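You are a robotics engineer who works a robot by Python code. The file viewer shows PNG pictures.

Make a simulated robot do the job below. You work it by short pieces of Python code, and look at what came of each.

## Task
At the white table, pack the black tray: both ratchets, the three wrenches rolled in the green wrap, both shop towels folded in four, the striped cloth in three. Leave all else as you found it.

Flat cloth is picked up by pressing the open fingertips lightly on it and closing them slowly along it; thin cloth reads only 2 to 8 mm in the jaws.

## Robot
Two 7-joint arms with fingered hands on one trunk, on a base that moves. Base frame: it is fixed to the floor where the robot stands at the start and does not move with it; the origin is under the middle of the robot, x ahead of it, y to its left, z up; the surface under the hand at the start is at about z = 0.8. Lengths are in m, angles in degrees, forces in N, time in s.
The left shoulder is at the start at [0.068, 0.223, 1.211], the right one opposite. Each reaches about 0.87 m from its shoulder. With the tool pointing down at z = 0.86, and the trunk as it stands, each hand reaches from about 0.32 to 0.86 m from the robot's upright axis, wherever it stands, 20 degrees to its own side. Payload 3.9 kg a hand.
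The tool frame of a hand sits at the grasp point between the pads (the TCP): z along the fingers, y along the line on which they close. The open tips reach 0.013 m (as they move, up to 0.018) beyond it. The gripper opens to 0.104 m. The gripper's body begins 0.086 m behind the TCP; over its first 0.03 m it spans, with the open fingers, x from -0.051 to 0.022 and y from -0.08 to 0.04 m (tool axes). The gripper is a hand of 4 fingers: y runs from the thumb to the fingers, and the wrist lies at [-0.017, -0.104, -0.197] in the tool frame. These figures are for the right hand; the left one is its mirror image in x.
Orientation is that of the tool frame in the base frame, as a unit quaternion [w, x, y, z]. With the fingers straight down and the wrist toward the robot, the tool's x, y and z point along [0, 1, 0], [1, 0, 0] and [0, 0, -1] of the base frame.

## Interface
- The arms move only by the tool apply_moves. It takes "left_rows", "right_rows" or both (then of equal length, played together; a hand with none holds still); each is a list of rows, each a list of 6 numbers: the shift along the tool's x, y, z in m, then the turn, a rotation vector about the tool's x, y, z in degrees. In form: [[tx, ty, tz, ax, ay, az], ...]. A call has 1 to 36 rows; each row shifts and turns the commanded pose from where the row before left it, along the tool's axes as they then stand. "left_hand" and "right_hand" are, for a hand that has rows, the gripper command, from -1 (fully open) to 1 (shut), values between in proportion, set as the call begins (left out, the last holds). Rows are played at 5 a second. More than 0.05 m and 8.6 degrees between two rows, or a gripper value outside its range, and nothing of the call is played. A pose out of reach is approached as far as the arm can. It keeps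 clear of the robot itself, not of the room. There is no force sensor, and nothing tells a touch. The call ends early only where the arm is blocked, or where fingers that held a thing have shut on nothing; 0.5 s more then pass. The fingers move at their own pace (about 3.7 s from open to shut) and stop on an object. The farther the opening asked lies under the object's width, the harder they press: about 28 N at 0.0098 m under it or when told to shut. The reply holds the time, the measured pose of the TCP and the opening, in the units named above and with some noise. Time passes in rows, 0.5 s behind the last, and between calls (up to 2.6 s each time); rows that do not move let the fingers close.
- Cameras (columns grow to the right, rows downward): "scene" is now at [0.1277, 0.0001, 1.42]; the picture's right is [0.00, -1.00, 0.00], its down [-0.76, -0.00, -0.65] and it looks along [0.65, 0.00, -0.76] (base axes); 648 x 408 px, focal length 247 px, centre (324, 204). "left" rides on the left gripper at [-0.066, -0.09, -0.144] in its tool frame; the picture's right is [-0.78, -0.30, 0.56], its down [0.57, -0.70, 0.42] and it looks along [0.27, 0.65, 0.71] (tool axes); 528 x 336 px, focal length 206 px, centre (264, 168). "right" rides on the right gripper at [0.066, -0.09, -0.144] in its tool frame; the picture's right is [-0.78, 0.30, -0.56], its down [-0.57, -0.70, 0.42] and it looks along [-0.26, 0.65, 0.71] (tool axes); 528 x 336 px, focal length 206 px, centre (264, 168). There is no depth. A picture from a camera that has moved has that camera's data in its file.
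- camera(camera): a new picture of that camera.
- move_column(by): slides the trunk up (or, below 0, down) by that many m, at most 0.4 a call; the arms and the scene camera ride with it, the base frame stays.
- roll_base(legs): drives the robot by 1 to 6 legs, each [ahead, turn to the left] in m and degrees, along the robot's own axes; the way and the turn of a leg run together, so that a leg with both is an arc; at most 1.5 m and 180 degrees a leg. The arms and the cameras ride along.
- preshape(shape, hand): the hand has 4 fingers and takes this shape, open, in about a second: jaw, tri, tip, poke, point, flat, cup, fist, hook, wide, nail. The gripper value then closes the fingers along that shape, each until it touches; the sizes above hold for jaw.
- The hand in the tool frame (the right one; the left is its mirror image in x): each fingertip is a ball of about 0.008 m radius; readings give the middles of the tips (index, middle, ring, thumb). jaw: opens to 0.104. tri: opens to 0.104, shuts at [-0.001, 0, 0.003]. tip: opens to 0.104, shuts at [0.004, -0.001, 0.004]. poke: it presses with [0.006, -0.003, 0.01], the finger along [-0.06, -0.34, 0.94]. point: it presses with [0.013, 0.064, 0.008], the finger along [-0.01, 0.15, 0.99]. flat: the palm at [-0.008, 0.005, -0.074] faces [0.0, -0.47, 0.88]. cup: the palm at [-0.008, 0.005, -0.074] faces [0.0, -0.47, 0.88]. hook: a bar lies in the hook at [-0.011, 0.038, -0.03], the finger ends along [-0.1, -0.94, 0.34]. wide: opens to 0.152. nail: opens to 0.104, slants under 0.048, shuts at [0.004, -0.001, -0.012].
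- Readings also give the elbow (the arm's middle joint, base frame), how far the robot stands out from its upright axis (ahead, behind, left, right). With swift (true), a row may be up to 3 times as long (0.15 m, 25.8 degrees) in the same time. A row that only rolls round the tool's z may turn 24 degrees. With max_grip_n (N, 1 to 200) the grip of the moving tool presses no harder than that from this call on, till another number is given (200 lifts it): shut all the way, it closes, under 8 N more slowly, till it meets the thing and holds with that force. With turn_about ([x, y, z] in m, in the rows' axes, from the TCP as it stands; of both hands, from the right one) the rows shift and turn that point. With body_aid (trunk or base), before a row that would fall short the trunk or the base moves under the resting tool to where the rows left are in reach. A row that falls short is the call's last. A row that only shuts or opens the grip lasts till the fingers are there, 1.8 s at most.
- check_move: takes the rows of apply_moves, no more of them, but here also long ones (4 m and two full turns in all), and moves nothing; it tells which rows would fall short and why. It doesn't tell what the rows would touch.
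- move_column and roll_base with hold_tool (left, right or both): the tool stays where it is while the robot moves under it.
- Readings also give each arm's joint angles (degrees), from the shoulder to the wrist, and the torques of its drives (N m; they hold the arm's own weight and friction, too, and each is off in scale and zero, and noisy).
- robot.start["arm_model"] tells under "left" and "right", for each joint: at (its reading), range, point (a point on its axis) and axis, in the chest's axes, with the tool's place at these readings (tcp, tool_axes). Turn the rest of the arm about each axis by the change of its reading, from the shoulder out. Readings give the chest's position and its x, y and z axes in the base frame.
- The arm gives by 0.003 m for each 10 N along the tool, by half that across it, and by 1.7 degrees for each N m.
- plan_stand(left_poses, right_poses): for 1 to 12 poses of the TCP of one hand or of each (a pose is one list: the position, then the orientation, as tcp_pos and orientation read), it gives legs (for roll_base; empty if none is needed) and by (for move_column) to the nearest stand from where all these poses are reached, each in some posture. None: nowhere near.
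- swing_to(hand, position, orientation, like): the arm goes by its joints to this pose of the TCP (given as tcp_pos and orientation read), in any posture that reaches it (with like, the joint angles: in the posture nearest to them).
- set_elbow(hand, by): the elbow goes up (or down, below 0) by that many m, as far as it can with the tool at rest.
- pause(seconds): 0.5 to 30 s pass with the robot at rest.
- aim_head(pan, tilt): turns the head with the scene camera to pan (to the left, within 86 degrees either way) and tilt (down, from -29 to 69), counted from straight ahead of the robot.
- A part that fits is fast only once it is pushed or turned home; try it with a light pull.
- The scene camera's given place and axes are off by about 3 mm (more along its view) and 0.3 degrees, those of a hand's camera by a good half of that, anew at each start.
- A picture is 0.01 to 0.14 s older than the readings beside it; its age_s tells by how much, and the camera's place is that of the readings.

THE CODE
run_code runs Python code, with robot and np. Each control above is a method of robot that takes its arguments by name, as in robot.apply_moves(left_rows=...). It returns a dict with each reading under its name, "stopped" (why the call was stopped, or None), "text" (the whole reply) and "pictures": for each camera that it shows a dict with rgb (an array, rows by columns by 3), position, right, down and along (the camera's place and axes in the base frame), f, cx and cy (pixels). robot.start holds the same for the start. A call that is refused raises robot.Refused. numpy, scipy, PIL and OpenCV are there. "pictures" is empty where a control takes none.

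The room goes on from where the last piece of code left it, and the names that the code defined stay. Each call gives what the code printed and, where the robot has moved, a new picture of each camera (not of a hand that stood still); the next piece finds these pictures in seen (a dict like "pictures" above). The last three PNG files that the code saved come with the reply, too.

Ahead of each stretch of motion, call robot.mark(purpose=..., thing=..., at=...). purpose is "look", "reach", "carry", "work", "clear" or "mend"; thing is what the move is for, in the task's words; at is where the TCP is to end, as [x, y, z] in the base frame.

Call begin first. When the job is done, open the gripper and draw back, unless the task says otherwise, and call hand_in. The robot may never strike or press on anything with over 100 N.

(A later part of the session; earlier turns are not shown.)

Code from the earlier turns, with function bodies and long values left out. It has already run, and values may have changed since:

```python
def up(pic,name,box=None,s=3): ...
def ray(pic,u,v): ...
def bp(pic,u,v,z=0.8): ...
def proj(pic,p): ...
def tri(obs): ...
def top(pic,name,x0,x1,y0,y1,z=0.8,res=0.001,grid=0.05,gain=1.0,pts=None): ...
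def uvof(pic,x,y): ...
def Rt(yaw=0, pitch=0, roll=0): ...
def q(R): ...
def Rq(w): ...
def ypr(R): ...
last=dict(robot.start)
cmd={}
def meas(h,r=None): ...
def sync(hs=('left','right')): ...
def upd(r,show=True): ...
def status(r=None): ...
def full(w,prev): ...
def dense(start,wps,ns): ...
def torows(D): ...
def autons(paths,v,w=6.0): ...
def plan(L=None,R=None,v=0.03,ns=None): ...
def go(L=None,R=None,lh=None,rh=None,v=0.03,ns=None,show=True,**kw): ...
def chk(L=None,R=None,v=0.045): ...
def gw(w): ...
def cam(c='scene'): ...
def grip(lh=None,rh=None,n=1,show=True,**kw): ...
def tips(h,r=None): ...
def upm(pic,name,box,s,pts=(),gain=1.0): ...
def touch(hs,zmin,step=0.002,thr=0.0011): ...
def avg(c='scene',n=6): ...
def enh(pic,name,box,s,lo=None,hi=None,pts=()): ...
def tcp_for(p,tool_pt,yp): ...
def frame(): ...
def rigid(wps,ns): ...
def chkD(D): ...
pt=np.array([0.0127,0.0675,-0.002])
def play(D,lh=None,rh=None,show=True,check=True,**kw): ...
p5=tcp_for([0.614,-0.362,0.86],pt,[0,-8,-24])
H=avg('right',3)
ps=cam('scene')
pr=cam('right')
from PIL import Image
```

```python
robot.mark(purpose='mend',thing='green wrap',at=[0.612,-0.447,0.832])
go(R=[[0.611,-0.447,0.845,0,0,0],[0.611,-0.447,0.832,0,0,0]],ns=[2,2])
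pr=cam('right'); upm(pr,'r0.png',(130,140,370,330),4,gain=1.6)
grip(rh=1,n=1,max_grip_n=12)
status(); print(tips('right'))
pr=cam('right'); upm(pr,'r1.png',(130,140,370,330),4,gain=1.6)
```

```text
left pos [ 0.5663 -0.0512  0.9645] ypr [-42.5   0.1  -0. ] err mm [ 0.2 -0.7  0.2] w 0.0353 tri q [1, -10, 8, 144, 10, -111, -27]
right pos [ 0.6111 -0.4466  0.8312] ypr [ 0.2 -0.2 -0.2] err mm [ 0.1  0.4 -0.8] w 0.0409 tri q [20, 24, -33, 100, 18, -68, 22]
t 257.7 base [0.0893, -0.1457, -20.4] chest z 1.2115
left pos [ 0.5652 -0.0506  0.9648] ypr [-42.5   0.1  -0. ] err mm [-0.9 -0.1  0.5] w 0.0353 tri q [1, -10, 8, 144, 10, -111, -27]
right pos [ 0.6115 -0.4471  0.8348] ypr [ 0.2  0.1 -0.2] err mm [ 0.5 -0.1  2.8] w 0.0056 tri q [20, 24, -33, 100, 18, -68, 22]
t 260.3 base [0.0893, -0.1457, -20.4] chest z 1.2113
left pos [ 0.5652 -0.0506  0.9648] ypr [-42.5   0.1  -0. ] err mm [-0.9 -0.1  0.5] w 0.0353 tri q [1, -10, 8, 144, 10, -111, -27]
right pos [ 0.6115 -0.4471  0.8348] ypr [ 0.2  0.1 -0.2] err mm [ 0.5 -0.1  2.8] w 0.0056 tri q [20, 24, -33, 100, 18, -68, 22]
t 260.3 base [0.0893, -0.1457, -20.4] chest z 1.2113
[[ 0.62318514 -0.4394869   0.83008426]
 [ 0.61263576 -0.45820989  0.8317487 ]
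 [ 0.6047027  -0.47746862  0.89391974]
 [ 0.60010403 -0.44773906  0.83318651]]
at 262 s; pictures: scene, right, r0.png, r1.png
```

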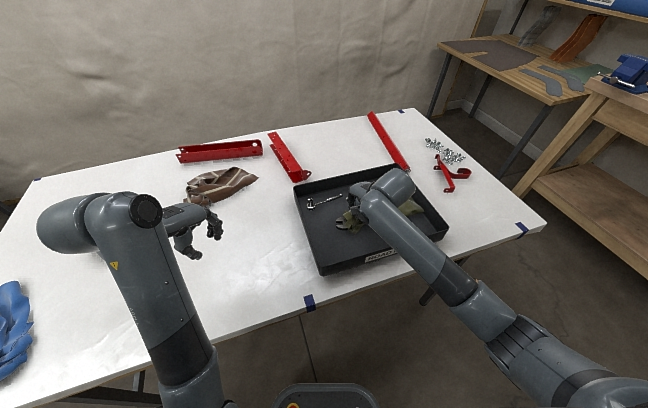

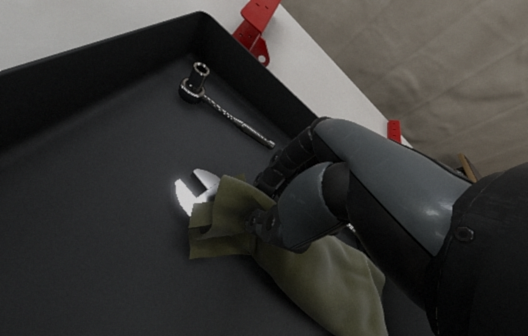

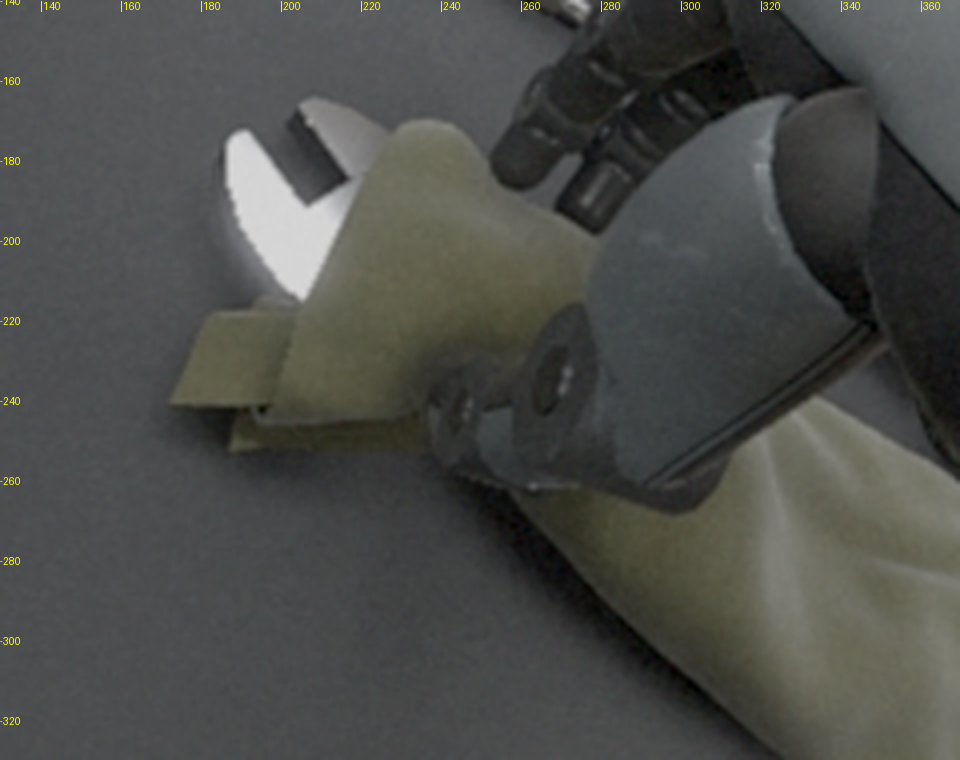

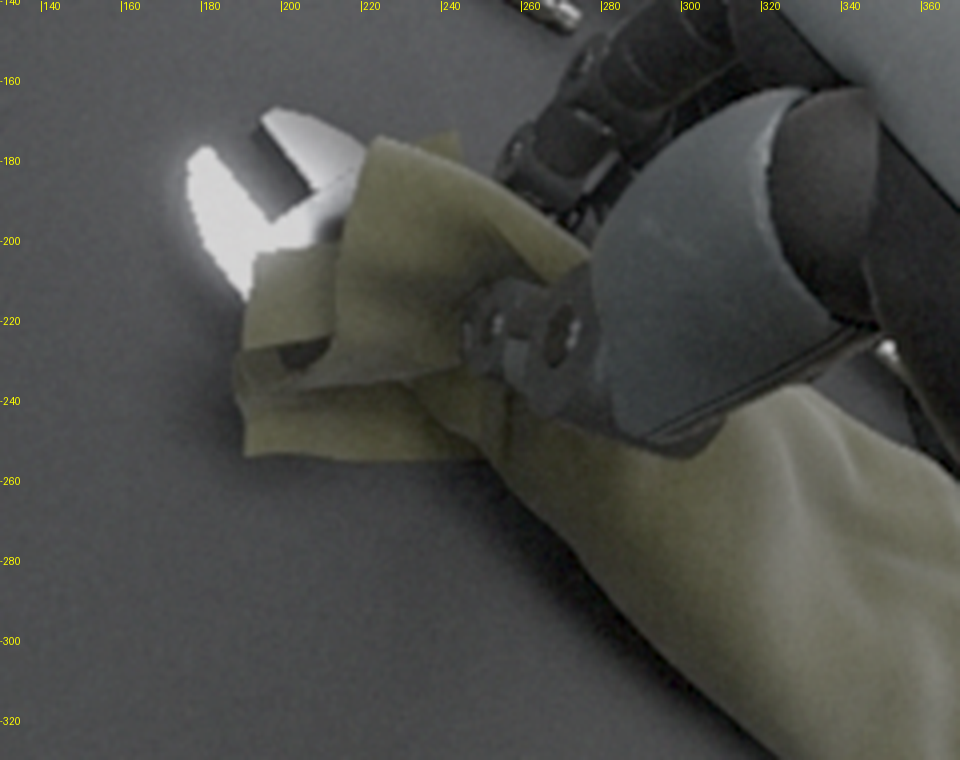

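```python
robot.mark(purpose='mend',thing='green wrap',at=[0.611,-0.375,0.839])
go(R=[[0.611,-0.44,0.839,0,0,0],[0.611,-0.375,0.839,0,0,0]],ns=[1,5])
print(tips('right'))
pr=cam('right'); upm(pr,'r1.png',(100,100,400,336),3,gain=1.6)
ps=avg('scene',4); upm(ps,'s1.png',(280,150,460,290),6,gain=1.6)
```

```text
left pos [ 0.5656 -0.0508  0.9647] ypr [-42.5   0.1  -0. ] err mm [-0.5 -0.3  0.4] w 0.0353 tri q [1, -10, 8, 144, 10, -111, -27]
right pos [ 0.6111 -0.3753  0.8383] ypr [ 0.1 -0.1 -0.2] err mm [ 0.1 -0.3 -0.7] w 0.0 tri q [21, 18, -39, 101, 10, -72, 29]
t 264.7 base [0.0893, -0.1457, -20.4] chest z 1.2113
[[ 0.61878711 -0.36880023  0.83566156]
 [ 0.61200994 -0.38641601  0.83424582]
 [ 0.60603418 -0.40513178  0.90333432]
 [ 0.60059508 -0.37502838  0.83511363]]
at 269 s; pictures: scene, right, r1.png, s1.png
```

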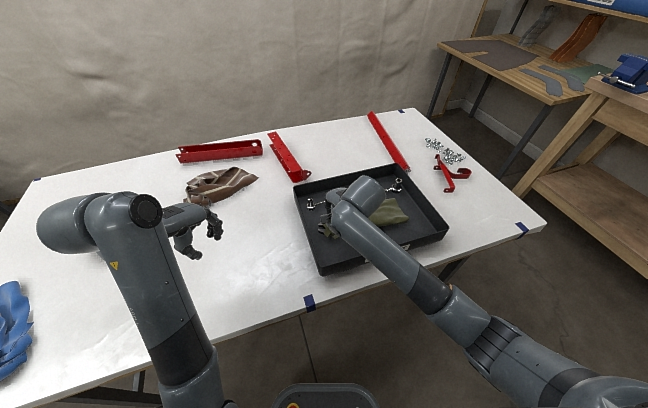

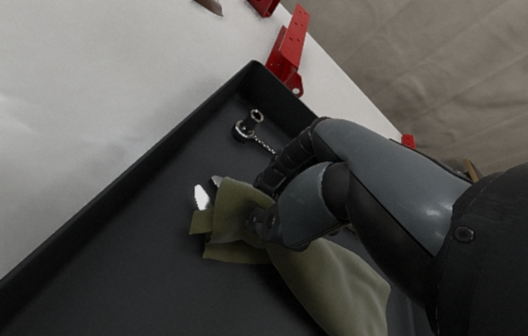

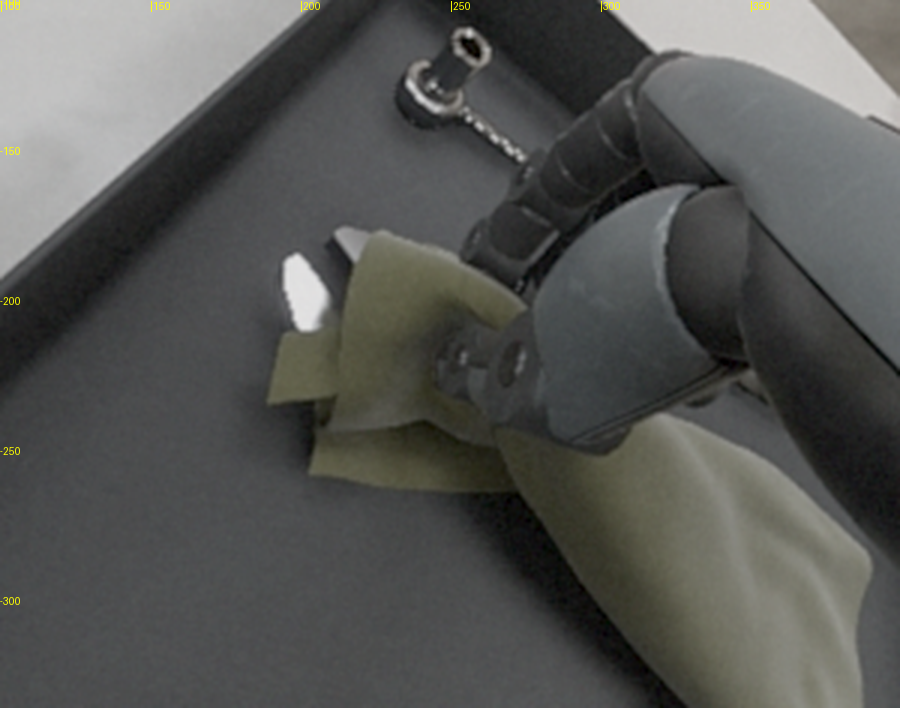

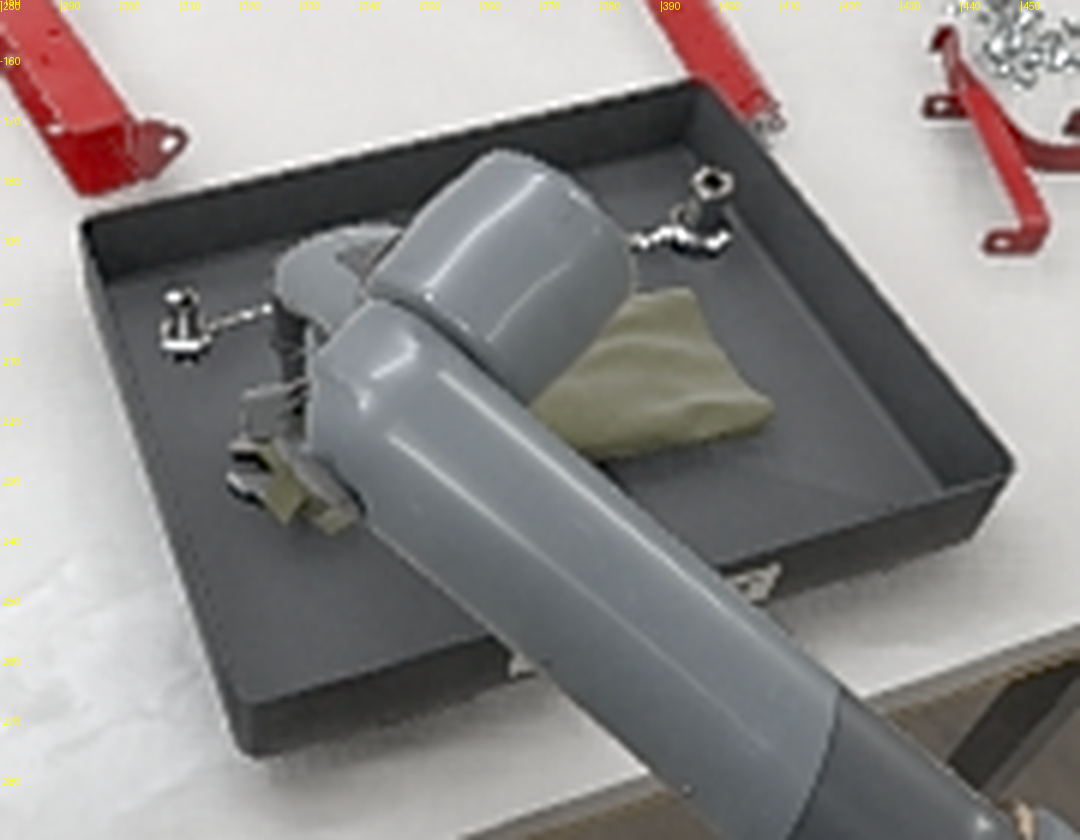

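```python
for nm,(u,v,z) in dict(tip1=(197,184,0.815),tip2=(215,175,0.815),edge=(214,215,0.84),edge2=(224,178,0.84),strip=(190,233,0.825)).items():
    print(nm,bp(pr,u,v,z))
for nm,(u,v,z) in dict(tipn=(318,230,0.812),tipf=(319,224,0.812),rim=(306,227,0.857),rightend=(408,217,0.808),rightend2=(395,198,0.81)).items():
    print(nm,bp(ps,u,v,z))
top(ps,'t.png',0.42,0.82,-0.72,-0.24,z=0.812,res=0.0005,gain=1.6)
```

```text
tip1 [ 0.61193218 -0.31979871  0.815     ]
tip2 [ 0.62988813 -0.32882902  0.815     ]
edge [ 0.58502822 -0.34061112  0.84      ]
edge2 [ 0.61623896 -0.33336354  0.84      ]
strip [ 0.57057248 -0.33459778  0.825     ]
tipn [ 0.60829074 -0.31957939  0.812     ]
tipf [ 0.628036  -0.3297343  0.812    ]
rim [ 0.5998205  -0.28203584  0.857     ]
rightend [ 0.55973005 -0.60107155  0.808     ]
rightend2 [ 0.64231776 -0.60333873  0.81      ]
at 269 s; pictures: t.png
```

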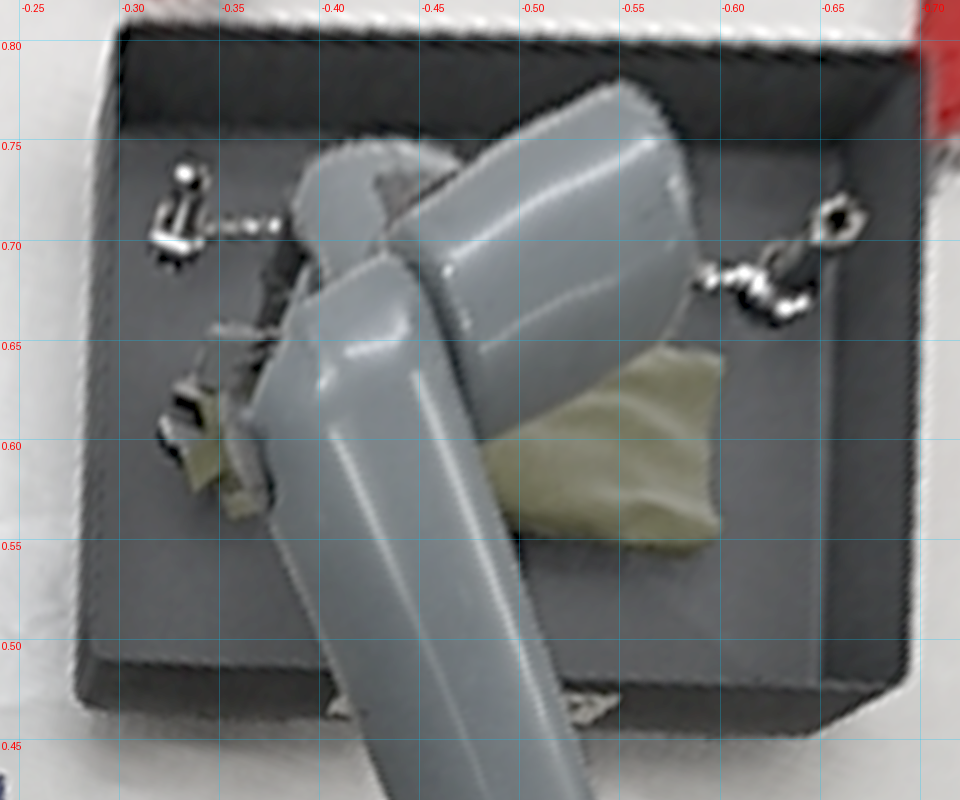

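```python
robot.mark(purpose='mend',thing='green wrap',at=[0.611,-0.325,0.838])
go(R=[[0.611,-0.325,0.838,0,0,0]],ns=[6])
print(tips('right'))
pr=cam('right'); upm(pr,'r1.png',(100,100,400,336),3,gain=1.6)
ps=avg('scene',4); top(ps,'t.png',0.42,0.82,-0.72,-0.24,z=0.812,res=0.0005,gain=1.6)
```

```text
left pos [ 0.5656 -0.0515  0.9647] ypr [-42.5   0.1  -0. ] err mm [-0.5 -1.   0.4] w 0.0353 tri q [1, -10, 8, 144, 10, -111, -27]
right pos [ 0.6113 -0.3263  0.8383] ypr [ 0.1 -0.  -0.3] err mm [ 0.3 -1.3  0.3] w 0.0 tri q [22, 14, -44, 100, 6, -73, 34]
t 272.4 base [0.0893, -0.1457, -20.4] chest z 1.2111
[[ 0.61899082 -0.31980393  0.83566326]
 [ 0.6122157  -0.33742172  0.83426282]
 [ 0.60614229 -0.35603992  0.90336916]
 [ 0.6007996  -0.32603294  0.8350984 ]]
at 274 s; pictures: scene, right, r1.png, t.png
```

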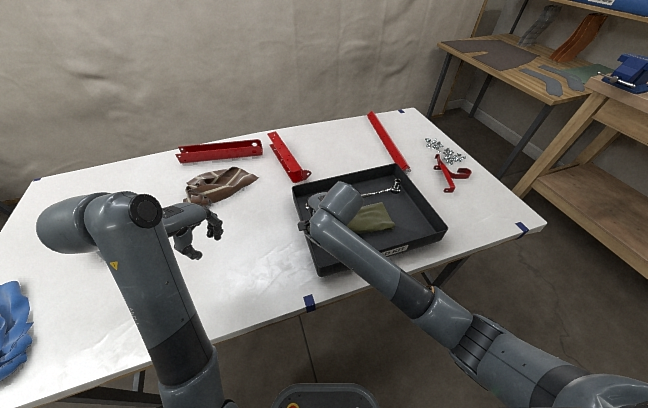

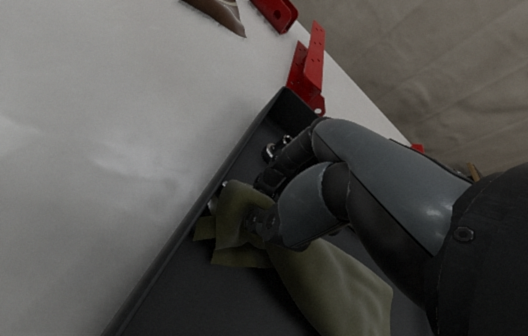

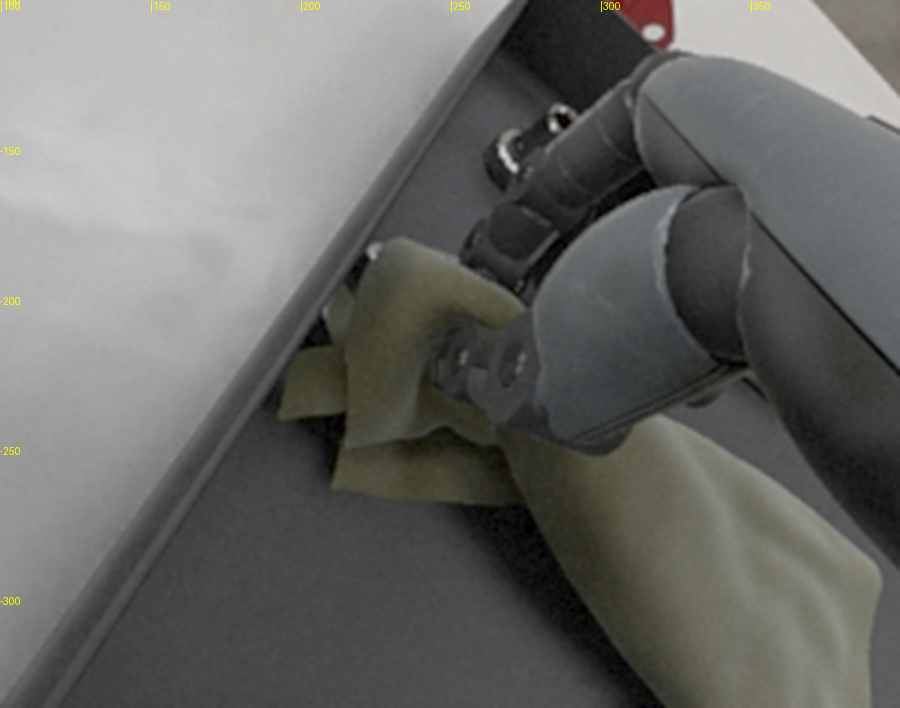

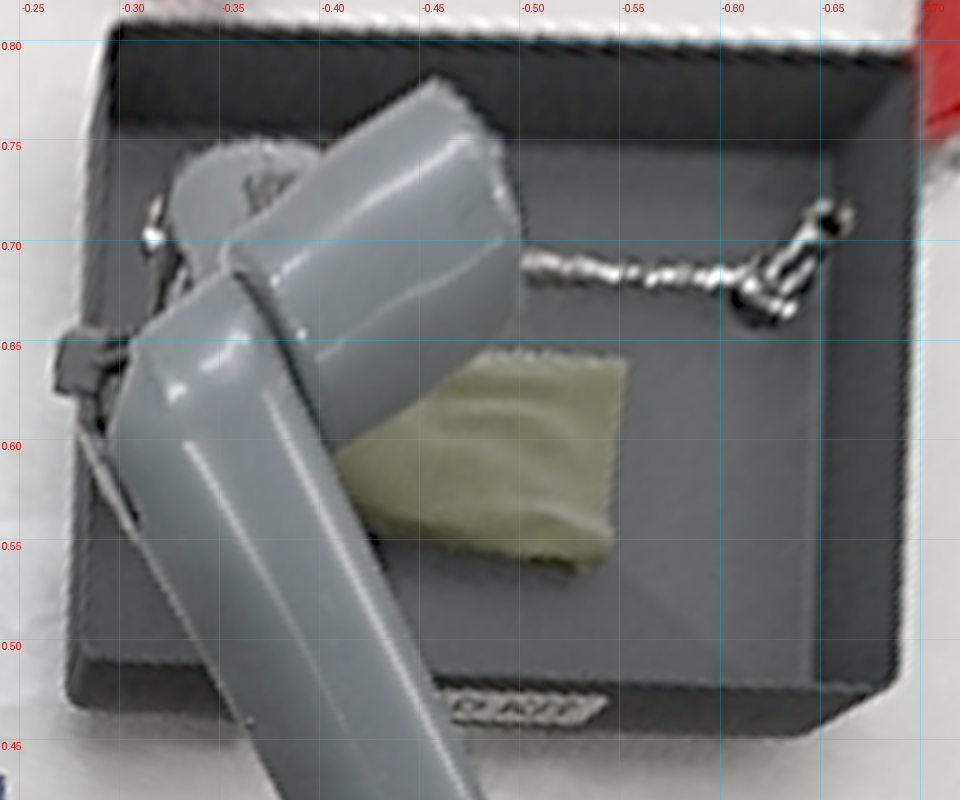

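```python
robot.mark(purpose='clear',thing='green wrap',at=[0.55,-0.36,0.98])
grip(rh=gw(0.032),n=1,show=False)
go(R=[[0.611,-0.327,0.90,0,0,0],[0.56,-0.33,0.99,10,0,0]],ns=[3,3])
pr=cam('right'); upm(pr,'r1.png',(150,130,400,336),4,gain=1.6)
ps=avg('scene',4); top(ps,'t.png',0.42,0.82,-0.72,-0.24,z=0.812,res=0.0005,gain=1.6)
```

```text
left pos [ 0.5657 -0.0507  0.9645] ypr [-42.5   0.1  -0. ] err mm [-0.4 -0.2  0.2] w 0.0353 tri q [1, -10, 8, 144, 10, -111, -27]
right pos [ 0.5595 -0.3306  0.9895] ypr [10.   0.1  0.1] err mm [-0.5 -0.6 -0.5] w 0.0325 tri q [27, 16, -34, 124, 20, -97, 24]
t 277.5 base [0.0893, -0.1457, -20.4] chest z 1.211
at 277 s; pictures: scene, right, r1.png, t.png
```

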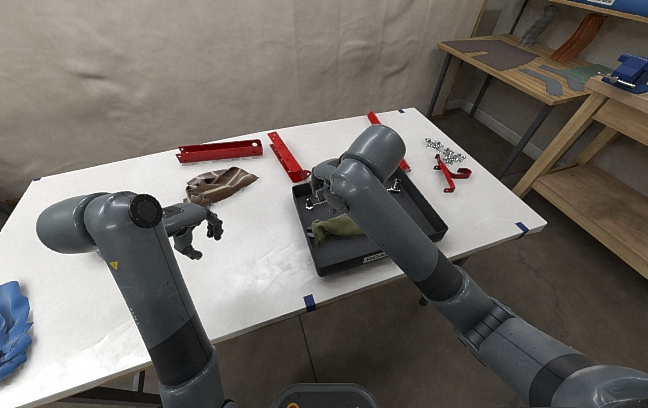

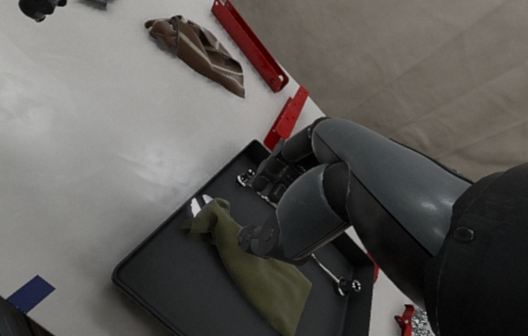

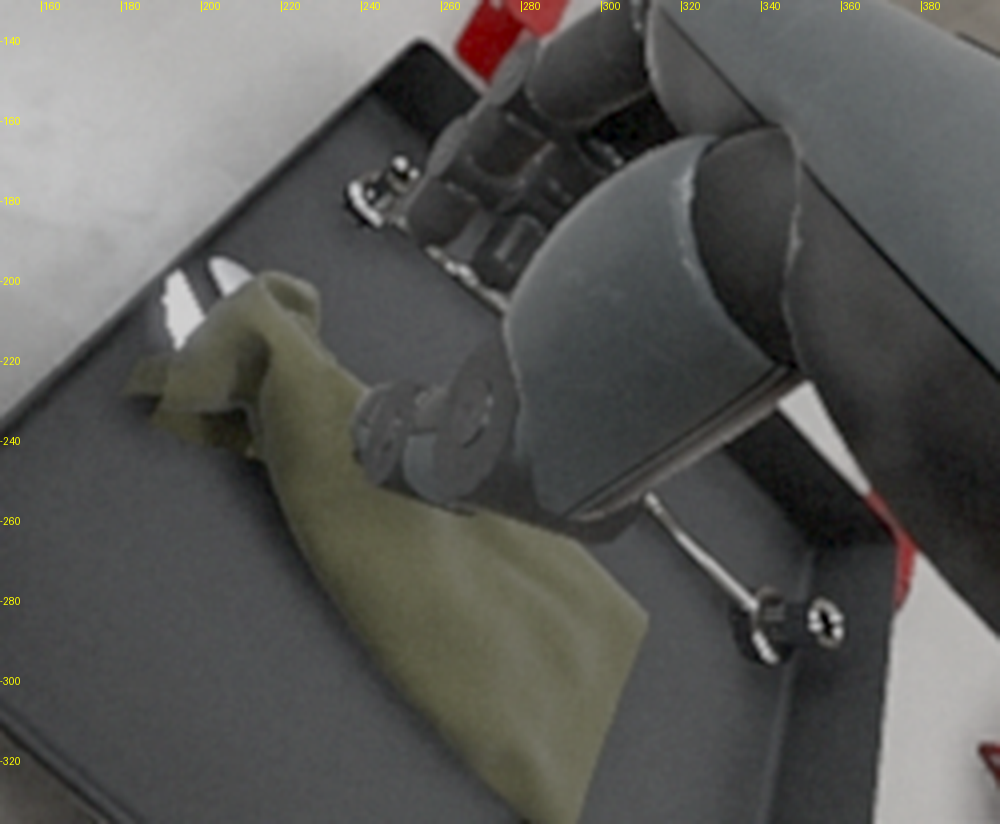

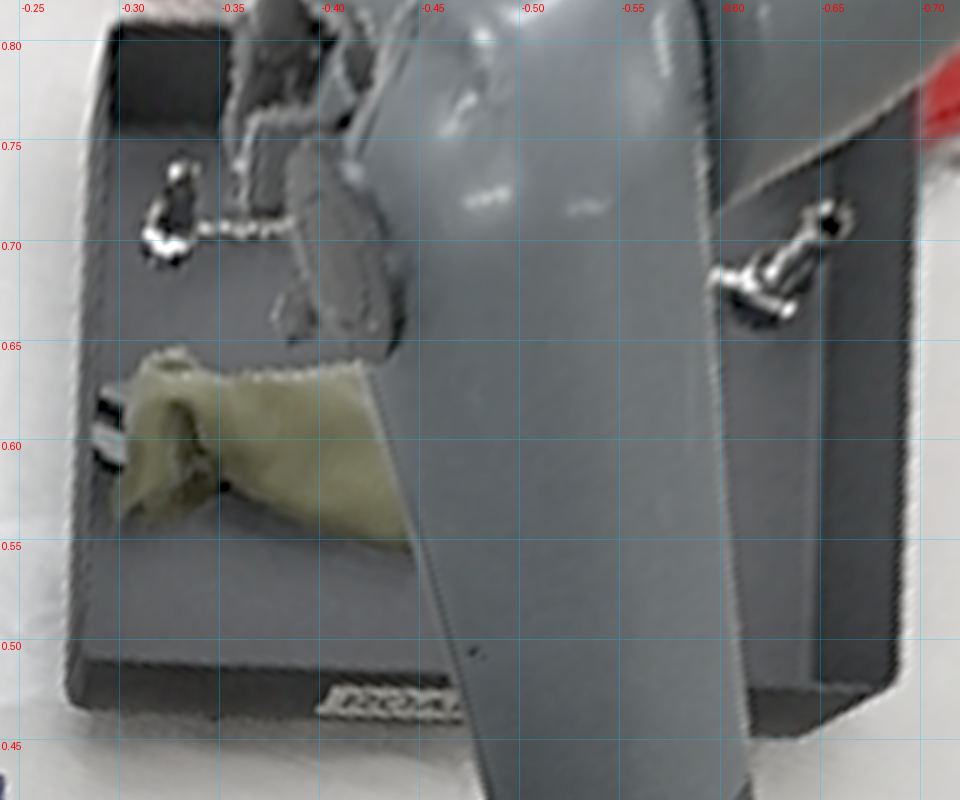

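```python
r=robot.camera(camera='scene')
print(r['text'][:2500])
print({k:v for k,v in r.items() if k not in('text','pictures')})
am=robot.start['arm_model']; print(am['left'])
```

```text
taken
{'stopped': None, 'taken': ''}
{'at': [-4.24, -6.87, -1.11, 143.33, -5.16, -101.97, -6.06], 'range': [[-66.0, 170.0], [-23.0, 147.0], [-147.0, 147.0], [2.0, 144.0], [-164.0, 164.0], [-115.0, 115.0], [-172.0, 172.0]], 'point': [[0.0699, 0.1535, 0.0001], [0.0683, 0.223, 0.0001], [0.0625, 0.2126, -0.0858], [0.0786, 0.1883, -0.2883], [0.1721, 0.1969, -0.2253], [0.3178, 0.2809, -0.0544], [0.3511, 0.2808, -0.0982]], 'axis': [[0.0, -0.9553, -0.2955], [0.9973, 0.0219, -0.0706], [0.0674, 0.1204, 0.9904], [0.0108, -0.9927, 0.1199], [-0.6498, -0.0981, -0.7537], [0.079, -0.995, 0.0614], [-0.6048, 0.0011, 0.7964]], 'slides': [False, False, False, False, False, False, False], 'tcp': [0.4229, 0.264, -0.2506], 'tool_axes': [[0.0051, 1.0, 0.0025], [1.0, -0.0051, 0.0037], [0.0037, 0.0025, -1.0]]}
at 277 s; pictures: none, as the robot has not moved
```

```python
print(robot.start['text'][:3000])
print(robot.start.keys())
print(type(last), last.keys() if hasattr(last,'keys') else None)
print({k:v for k,v in last.items() if k not in('text','pictures')})
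print(am['right'])
```

```text
time: 0.0
left_tcp_pos: [0.4231, 0.264, 0.9598]
left_orientation: [0.001, 0.709, 0.705, 0.002]
left_grip_width: 0.1036
left_shape: jaw
left_fingertips: [[-0.012, 0.0597, 0.0039], [0.011, 0.0611, 0.0038], [0.0355, 0.0601, -0.0003], [0.0001, -0.0595, 0.0007]]
left_joint angles: [-4.2, -6.9, -1.1, 143.3, -5.2, -102.0, -6.1]
left_joint torques: [6.43, -0.72, -1.52, 5.96, -0.44, 0.68, -0.06]
left_elbow: [0.079, 0.1881, 0.9232]
right_tcp_pos: [0.4646, -0.1259, 0.9413]
right_orientation: [0.001, 0.71, 0.704, -0.003]
right_grip_width: 0.1036
right_shape: jaw
right_fingertips: [[0.0123, 0.0594, 0.0029], [-0.0105, 0.06, 0.0043], [-0.0356, 0.0581, 0.0], [0.0005, -0.0596, 0.0007]]
right_joint angles: [2.2, 6.2, -28.4, 131.9, -12.1, -98.5, 26.0]
right_joint torques: [8.33, -2.15, 1.26, 6.46, -0.79, 0.66, 0.12]
right_elbow: [0.1079, -0.2401, 0.9231]
trunk travel left (down, up): [-0.664, 0.276]
robot x, y, heading: [-0.0034, -0.0008, 0.0]
stands out: [0.54, 0.24, 0.32, 0.31]
chest position: [0.0001, -0.0001, 1.2109]
chest axes: [[1.0, 0.0, -0.0001], [0.0, 1.0, 0.0], [0.0001, 0.0, 1.0]]
head pan, tilt: [0.0, 49.4]
dict_keys(['stopped', 'text', 'time', 'left_tcp_pos', 'left_orientation', 'left_grip_width', 'left_shape', 'left_fingertips', 'left_joint angles', 'left_joint torques', 'left_elbow', 'right_tcp_pos', 'right_orientation', 'right_grip_width', 'right_shape', 'right_fingertips', 'right_joint angles', 'right_joint torques', 'right_elbow', 'trunk travel left (down, up)', 'robot x, y, heading', 'stands out', 'chest position', 'chest axes', 'head pan, tilt', 'pictures', 'arm_model'])
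<class 'dict'> dict_keys(['stopped', 'text', 'time', 'left_tcp_pos', 'left_orientation', 'left_grip_width', 'left_shape', 'left_fingertips', 'left_joint angles', 'left_joint torques', 'left_elbow', 'right_tcp_pos', 'right_orientation', 'right_grip_width', 'right_shape', 'right_fingertips', 'right_joint angles', 'right_joint torques', 'right_elbow', 'trunk travel left (down, up)', 'robot x, y, heading', 'stands out', 'chest position', 'chest axes', 'head pan, tilt', 'pictures', 'arm_model', "right joints allow a turn about the tool's z of", 'stopped in row 5 (right hand)', 'stopped in row 3 (right hand)', "left joints allow a turn about the tool's z of", 'left hand out of reach, approached as far as the arm can'])
{'stopped': None, 'time': 277.5, 'left_tcp_pos': [0.5657, -0.0507, 0.9645], 'left_orientation': [0.001, 0.915, 0.403, 0.0], 'left_grip_width': 0.0353, 'left_shape': 'tri', 'left_fingertips': [[-0.0084, 0.0251, 0.0037], [0.0106, 0.0255, 0.0041], [0.0304, -0.0068, -0.0549], [0.0001, -0.0272, 0.0033]], 'left_joint angles': [0.9, -9.9, 8.0, 143.8, 9.8, -111.1, -26.6], 'left_joint torques': [6.89, 0.0, -2.0, 5.71, -0.12, 0.53, -0.04], 'left_elbow': [0.247, -0.017, 0.926], 'right_tcp_pos': [0.5595, -0.3306, 0.9895], 'right_orientation': [0.0, 0.643, 0.766, 0.001], 'right_grip_width': 0.0325, 'right_shape': 'tri', 'right_fingertips': [[0.0089, 0.0246, 0.0044], [-0.0111, 0.0239, 0.0036], [-0.0308, -0.0076, -0.054], [0.0003, -0.0251, 0.0029]], 'right_joint angles': [26.9, 16.2, -34.3, 123.5, 19.6, -96.6, 24.1], 'right_joint torques': [13.88, -1.6, 5.04, 5.52, -0.75, 0.58, 0.04], 'right_elbow': [0.211, -0.4848, 0.9709], 'trunk travel left (down, up)': [-0.664, 0.276], 'robot x, y, heading': [0.0893, -0.1457, -20.4], 'stands out': [0.57, 0.24, 0.36, 0.35], 'chest position':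 [0.0884, -0.1467, 1.211], 'chest axes': [[0.9381, -0.3465, -0.0002], [0.3465, 0.9381, -0.0002], [0.0002, 0.0001, 1.0]], 'head pan, tilt': [0.0, 49.4], 'arm_model': {'left': {'at': [-4.24, -6.87, -1.11, 143.33, -5.16, -101.97, -6.06], 'range': [[-66.0, 170.0], [-23.0, 147.0], [-147.0, 147.0], [2.0, 144.0], [-164.0, 164.0], [-115.0, 115.0], [-172.0, 172.0]], 'point': [[0.0699, 0.1535, 0.0001], [0.0683, 0.223, 0.0001], [0.0625, 0.2126, -0.0858], [0.0786, 0.1883, -0.2883], [0.1721, 0.1969, -0.2253], [0.3178, 0.2809, -0.0544], [0.3511, 0.2808, -0.0982]], 'axis': [[0.0, -0.9553, -0.2955], [0.9973, 0.0219, -0.0706], [0.0674, 0.1204, 0.9904], [0.0108, -0.9927, 0.1199], [-0.6498, -0.0981, -0.7537], [0.079, -0.995, 0.0614], [-0.6048, 0.0011, 0.7964]], 'slides': [False, False, False, False, False, False, False], 'tcp': [0.4229, 0.264, -0.2506], 'tool_axes': [[0.0051, 1.0, 0.0025], [1.0, -0.0051, 0.0037], [0.0037, 0.0025, -1.0]]}, 'right': {'at': [2.2, 6.18, -28.41, 131.9, -12.06, -98.54, 25.96], 'range': [[-66.0, 170.0], [-23.0, 147.0], [-147.0, 147.0], [2.0, 144.0], [-164.0, 164.0], [-115.0, 115.0], [-172.0, 172.0]], 'point': [[0.0699, -0.1536, 0.0001], [0.0707, -0.2231, 0.0001], [0.0739, -0.2324, -0.0861], [0.1077, -0.2398, -0.2878], [0.1942, -0.1855, -0.2393], [0.3605, -0.141, -0.0724], [0.3935, -0.1415, -0.1164]], 'axis': [[0.0, -0.9553, 0.2955], [-0.9993, -0.0113, -0.0368], [0.0378, -0.1074, -0.9935], [0.4818, -0.869, 0.1123], [0.6263, 0.4312, 0.6494], [0.3431, -0.9005, 0.267], [0.5992, -0.0091, -0.8006]], 'slides': [False, False, False, False, False, False, False], 'tcp': [0.4644, -0.1261, -0.2694], 'tool_axes': [[0.0082, 1.0, -0.0052], [1.0, -0.0082, -0.0033], [-0.0033, -0.0052, -1.0]]}}, "right joints allow a turn about the tool's z of": [50.0, -220.0], 'stopped in row 5 (right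 hand)': 'the held thing left the tool; the commanded pose is now the measured one', 'stopped in row 3 (right hand)': 'the held thing left the tool; the commanded pose is now the measured one', "left joints allow a turn about the tool's z of": [220.0, 0.0], 'left hand out of reach, approached as far as the arm can': "row 11 (row 11: the arm would meet the robot's body; short by 0.019 m and 0.0 degrees)"}
{'at': [2.2, 6.18, -28.41, 131.9, -12.06, -98.54, 25.96], 'range': [[-66.0, 170.0], [-23.0, 147.0], [-147.0, 147.0], [2.0, 144.0], [-164.0, 164.0], [-115.0, 115.0], [-172.0, 172.0]], 'point': [[0.0699, -0.1536, 0.0001], [0.0707, -0.2231, 0.0001], [0.0739, -0.2324, -0.0861], [0.1077, -0.2398, -0.2878], [0.1942, -0.1855, -0.2393], [0.3605, -0.141, -0.0724], [0.3935, -0.1415, -0.1164]], 'axis': [[0.0, -0.9553, 0.2955], [-0.9993, -0.0113, -0.0368], [0.0378, -0.1074, -0.9935], [0.4818, -0.869, 0.1123], [0.6263, 0.4312, 0.6494], [0.3431, -0.9005, 0.267], [0.5992, -0.0091, -0.8006]], 'slides': [False, False, False, False, False, False, False], 'tcp': [0.4644, -0.1261, -0.2694], 'tool_axes': [[0.0082, 1.0, -0.0052], [1.0, -0.0082, -0.0033], [-0.0033, -0.0052, -1.0]]}
at 277 s; pictures: none, as the robot has not moved
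```

```python
from scipy.spatial.transform import Rotation as Rot
from scipy.optimize import least_squares
def fk(h,qd):
    m=am[h]; R=np.eye(3); t=np.zeros(3); pts=[]
    for i in range(7):
        a=np.array(m['axis'][i]); p=np.array(m['point'][i])
        pts.append(R@p+t)
        Ri=Rot.from_rotvec(a/np.linalg.norm(a)*np.radians(qd[i]-m['at'][i])).as_matrix()
        t=R@(p-Ri@p)+t; R=R@Ri
    return R@np.array(m['tcp'])+t, R@np.array(m['tool_axes']).T, pts
def chest(st):
    c,s=np.cos(np.radians(st[2])),np.sin(np.radians(st[2]))
    return np.array([st[0],st[1],st[3]]),np.array([[c,-s,0],[s,c,0],[0,0,1]])
def stand():
    b=last['robot x, y, heading']; return [b[0],b[1],b[2],last['chest position'][2]]
def ik(h,pose,st=None,q0=None,w=0.00002):
    st=st or stand(); c,Rc=chest(st)
    p=Rc.T@(np.array(pose[:3])-c); R=Rc.T@Rt(*pose[3:6])
    rg=np.array(am[h]['range']); q0=np.array(q0 if q0 is not None else [20,20,0,105,0,-75,0],float)
    def f(qd):
        pp,RR,_=fk(h,qd)
        return np.r_[pp-p,0.2*Rot.from_matrix(RR.T@R).as_rotvec(),w*(qd-q0)]
    s=least_squares(f,np.clip(q0,rg[:,0]+1,rg[:,1]-1),bounds=(rg[:,0],rg[:,1]))
    e=f(s.x); pts=fk(h,s.x)[2]
    return np.round(s.x).astype(int).tolist(), round(float(np.linalg.norm(e[:6])*1000),1), np.round(Rc@pts[3]+c,2).tolist()
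for h in ('left','right'):
    p,R,pts=fk(h,last[h+'_joint angles']); c,Rc=chest(stand())
    print(Rc@p+c,last[h+'_tcp_pos'],Rc@pts[3]+c,last[h+'_elbow'])
for st in ([0.17,-0.07,20,1.30],[0.17,-0.07,20,1.21],[0.15,0.05,0,1.30]):
    print(st)
    for h,pose in [('left',[0.875,0.32,0.815,20,0,0]),('right',[0.80,0.105,0.815,20,0,0]),('left',[0.6,0.55,0.815,40,0,0]),('right',[0.91,-0.195,0.815,0,0,0]),('left',[0.55,0.25,0.815,-90,0,0]),('right',[0.55,-0.1,0.815,90,0,0]),('left',[0.7,0.25,1.2,0,50,0]),('left',[0.7,0.25,1.2,0,0,0])]:
        print('  ',h,pose,ik(h,pose,st))
```

```text
[ 0.5666614  -0.05073376  0.96449237] [0.5657, -0.0507, 0.9645] [ 0.24839655 -0.01573827  0.92598361] [0.247, -0.017, 0.926]
[ 0.55993077 -0.3306641   0.98969994] [0.5595, -0.3306, 0.9895] [ 0.21095531 -0.48380212  0.97130954] [0.211, -0.4848, 0.9709]
[0.17, -0.07, 20, 1.3]
Traceback (most recent call last):
  File "code84", line 32, in <module>
    print('  ',h,pose,ik(h,pose,st))
                      ~~^^^^^^^^^^^
  File "code84", line 18, in ik
    p=Rc.T@(np.array(pose[:3])-c); R=Rc.T@Rt(*pose[3:6])
                                     ~~~~^~~~~~~~~~~~~~~
ValueError: matmul: Input operand 1 does not have enough dimensions (has 0, gufunc core with signature (n?,k),(k,m?)->(n?,m?) requires 1)
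at 277 s; pictures: none, as the robot has not moved
```

```python
print(type(Rt(0,0,0)))
def RM(y,p,r):
    R=Rt(y,p,r); return R.as_matrix() if hasattr(R,'as_matrix') else R
def ik(h,pose,st=None,q0=None,w=0.00002):
    st=st or stand(); c,Rc=chest(st)
    p=Rc.T@(np.array(pose[:3])-c); R=Rc.T@RM(*pose[3:6])
    rg=np.array(am[h]['range']); q0=np.array(q0 if q0 is not None else [20,20,0,105,0,-75,0],float)
    def f(qd):
        pp,RR,_=fk(h,qd)
        return np.r_[pp-p,0.2*Rot.from_matrix(RR.T@R).as_rotvec(),w*(qd-q0)]
    s=least_squares(f,np.clip(q0,rg[:,0]+1,rg[:,1]-1),bounds=(rg[:,0],rg[:,1]))
    e=f(s.x); pts=fk(h,s.x)[2]
    return np.round(s.x).astype(int).tolist(), round(float(np.linalg.norm(e[:6])*1000),1), np.round(Rc@pts[3]+c,2).tolist()
for st in ([0.17,-0.07,20,1.30],[0.17,-0.07,20,1.21],[0.15,0.05,0,1.30]):
    print(st)
    for h,pose in [('left',[0.875,0.32,0.815,20,0,0]),('right',[0.80,0.105,0.815,20,0,0]),('left',[0.6,0.55,0.815,40,0,0]),('right',[0.91,-0.195,0.815,0,0,0]),('left',[0.55,0.25,0.815,-90,0,0]),('right',[0.55,-0.1,0.815,90,0,0]),('left',[0.7,0.25,1.2,0,50,0]),('left',[0.7,0.25,1.2,0,0,0])]:
        print('  ',h,pose,ik(h,pose,st))
```

```text
<class 'scipy.spatial.transform._rotation.Rotation'>
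[0.17, -0.07, 20, 1.3]
   left [0.875, 0.32, 0.815, 20, 0, 0] ([69, 8, -128, 21, 88, -17, 60], 29.3, [0.43, 0.22, 1.18])
   right [0.8, 0.105, 0.815, 20, 0, 0] ([26, -7, -18, 59, -17, -52, 34], 0.0, [0.43, -0.15, 1.05])
   left [0.6, 0.55, 0.815, 40, 0, 0] ([17, 15, 9, 69, 4, -52, 14], 0.0, [0.24, 0.27, 1.04])
   right [0.91, -0.195, 0.815, 0, 0, 0] ([22, 11, 4, 64, -3, -51, 23], 0.0, [0.46, -0.25, 1.05])
   left [0.55, 0.25, 0.815, -90, 0, 0] ([13, 15, -11, 88, 55, -100, -91], 0.0, [0.23, 0.26, 1.03])
   right [0.55, -0.1, 0.815, 90, 0, 0] ([-21, 27, -20, 123, 46, -68, -51], 0.0, [0.28, -0.4, 1.05])
   left [0.7, 0.25, 1.2, 0, 50, 0] ([9, 7, -13, 129, 8, -49, 3], 0.0, [0.22, 0.21, 1.02])
   left [0.7, 0.25, 1.2, 0, 0, 0] ([46, 5, -4, 106, 15, -111, 6], 0.0, [0.39, 0.23, 1.12])
[0.17, -0.07, 20, 1.21]
   left [0.875, 0.32, 0.815, 20, 0, 0] ([68, 10, -71, 20, 56, -37, 36], 0.8, [0.44, 0.23, 1.11])
   right [0.8, 0.105, 0.815, 20, 0, 0] ([26, -6, -18, 75, -14, -67, 29], 0.0, [0.43, -0.15, 0.96])
   left [0.6, 0.55, 0.815, 40, 0, 0] ([17, 16, 11, 84, 5, -67, 13], 0.0, [0.24, 0.28, 0.95])
   right [0.91, -0.195, 0.815, 0, 0, 0] ([22, 12, 6, 79, -1, -66, 20], 0.0, [0.47, -0.26, 0.96])
   left [0.55, 0.25, 0.815, -90, 0, 0] ([14, 17, -8, 101, 60, -110, -80], 0.0, [0.23, 0.27, 0.95])
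   right [0.55, -0.1, 0.815, 90, 0, 0] ([-21, 27, -14, 137, 47, -81, -43], 0.0, [0.28, -0.4, 0.96])
   left [0.7, 0.25, 1.2, 0, 50, 0] ([23, 7, -8, 131, 10, -64, 6], 0.0, [0.29, 0.23, 0.96])
   left [0.7, 0.25, 1.2, 0, 0, 0] ([59, 20, -9, 104, 34, -115, 19], 0.0, [0.41, 0.3, 1.1])
[0.15, 0.05, 0, 1.3]
   left [0.875, 0.32, 0.815, 20, 0, 0] ([39, 8, -7, 39, -9, -45, 40], 0.0, [0.44, 0.28, 1.1])
   right [0.8, 0.105, 0.815, 20, 0, 0] ([35, -13, -21, 47, -7, -45, 19], 0.0, [0.39, -0.08, 1.08])
   left [0.6, 0.55, 0.815, 40, 0, 0] ([-6, 5, 21, 96, -6, -58, 21], 0.0, [0.22, 0.31, 1.01])
   right [0.91, -0.195, 0.815, 0, 0, 0] ([57, 17, -63, 19, 57, -27, 23], 0.7, [0.49, -0.19, 1.16])
   left [0.55, 0.25, 0.815, -90, 0, 0] ([-6, 20, -8, 108, 55, -89, -75], 0.0, [0.22, 0.37, 1.03])
   right [0.55, -0.1, 0.815, 90, 0, 0] ([-5, 20, -16, 110, 53, -85, -69], 0.0, [0.22, -0.26, 1.02])
   left [0.7, 0.25, 1.2, 0, 50, 0] ([-4, 2, -15, 139, -19, -50, 14], 0.0, [0.23, 0.28, 1.01])
   left [0.7, 0.25, 1.2, 0, 0, 0] ([36, 29, -10, 125, 27, -115, 34], 0.0, [0.42, 0.39, 1.12])
at 277 s; pictures: none, as the robot has not moved
```

```python
robot.mark(purpose='reach',thing='grey shop towel',at=[0.62,0.07,0.99])
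r=robot.roll_base(legs=[[0.0,85],[0.09,15],[0.07,-15],[0,-53]])
upd(r,False); sync(); status(); print(r['stopped'])
ps=avg('scene',4); Image.fromarray(ps['rgb'].astype(np.uint8)).resize((1296,816),Image.LANCZOS).save('s.png')
```

```text
STOPPED: stopped in leg 1: the robot was blocked; the commanded pose is now the measured one
left pos [ 0.5576 -0.011   0.9641] ypr [-38.   -0.4   0.8] err mm [0. 0. 0.] w 0.0353 tri q [2, -12, 9, 144, 7, -112, -29]
right pos [ 0.5723 -0.2943  0.9902] ypr [14.3 -0.1  0.1] err mm [0. 0. 0.] w 0.0325 tri q [27, 16, -34, 123, 20, -97, 24]
t 279.7 base [0.0881, -0.1483, -15.9] chest z 1.2112
stopped in leg 1: the robot was blocked; the commanded pose is now the measured one
at 280 s; pictures: scene, right, left, s.png
```

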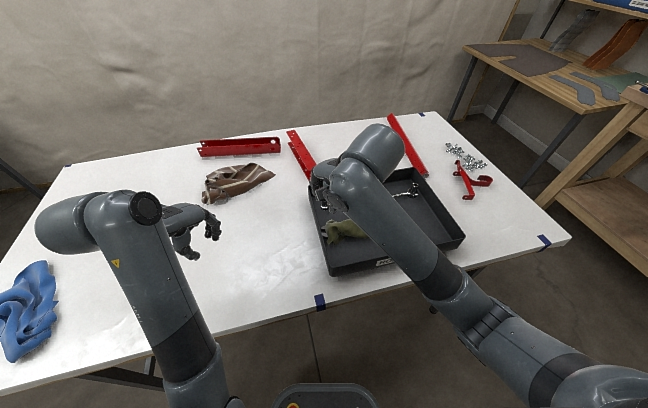

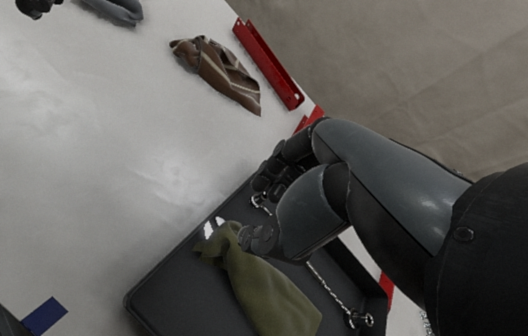

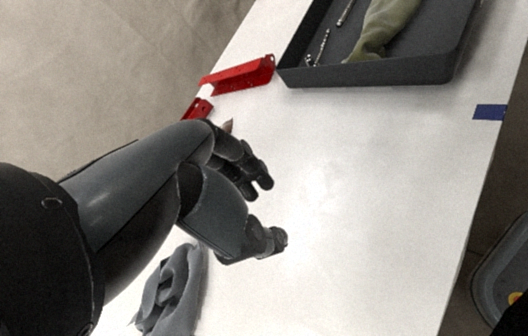

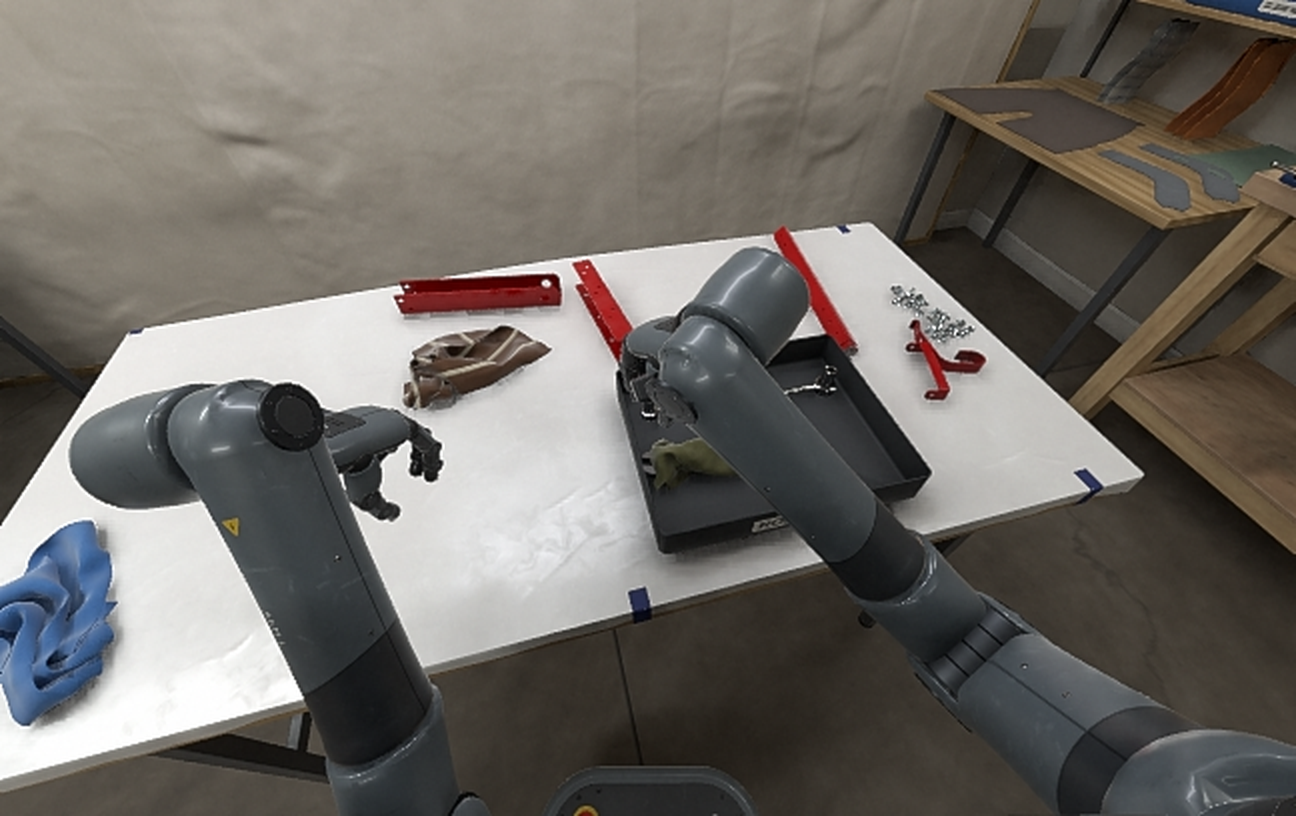

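```python
print(r['text'])
pl=cam('left'); upm(pl,'l.png',(380,150,528,336),5,gain=2.0)
upm(ps,'s1.png',(150,300,500,408),4,gain=2.0)
```

```text
time: 279.7
left_tcp_pos: [0.5576, -0.011, 0.9641]
left_orientation: [-0.006, 0.899, 0.438, 0.005]
left_grip_width: 0.0353
left_shape: tri
left_fingertips: [[-0.0084, 0.0251, 0.0037], [0.0106, 0.0255, 0.0041], [0.0304, -0.0068, -0.0549], [0.0001, -0.0272, 0.0033]]
left_joint angles: [1.8, -11.6, 8.8, 143.5, 7.4, -111.6, -29.1]
left_joint torques: [8.11, -3.21, -2.03, 5.42, -0.14, 0.51, -0.07]
left_elbow: [0.2389, -0.0139, 0.9279]
right_tcp_pos: [0.5723, -0.2943, 0.9902]
right_orientation: [-0.001, 0.614, 0.79, 0.0]
right_grip_width: 0.0325
right_shape: tri
right_fingertips: [[0.0089, 0.0246, 0.0044], [-0.0111, 0.0239, 0.0036], [-0.0308, -0.0076, -0.054], [0.0003, -0.0251, 0.0029]]
right_joint angles: [27.1, 16.1, -34.3, 123.3, 19.7, -96.7, 24.2]
right_joint torques: [12.66, -0.86, 4.5, 5.6, -0.79, 0.65, 0.08]
right_elbow: [0.2371, -0.4741, 0.972]
trunk travel left (down, up): [-0.664, 0.276]
robot x, y, heading: [0.0881, -0.1483, -15.9]
stands out: [0.57, 0.24, 0.36, 0.35]
chest position: [0.0882, -0.1469, 1.2112]
chest axes: [[0.9613, -0.2755, -0.0001], [0.2755, 0.9613, 0.0001], [0.0001, -0.0001, 1.0]]
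head pan, tilt: [0.0, 49.4]
stopped in leg 1: the robot was blocked; the commanded pose is now the measured one
at 280 s; pictures: l.png, s1.png
```

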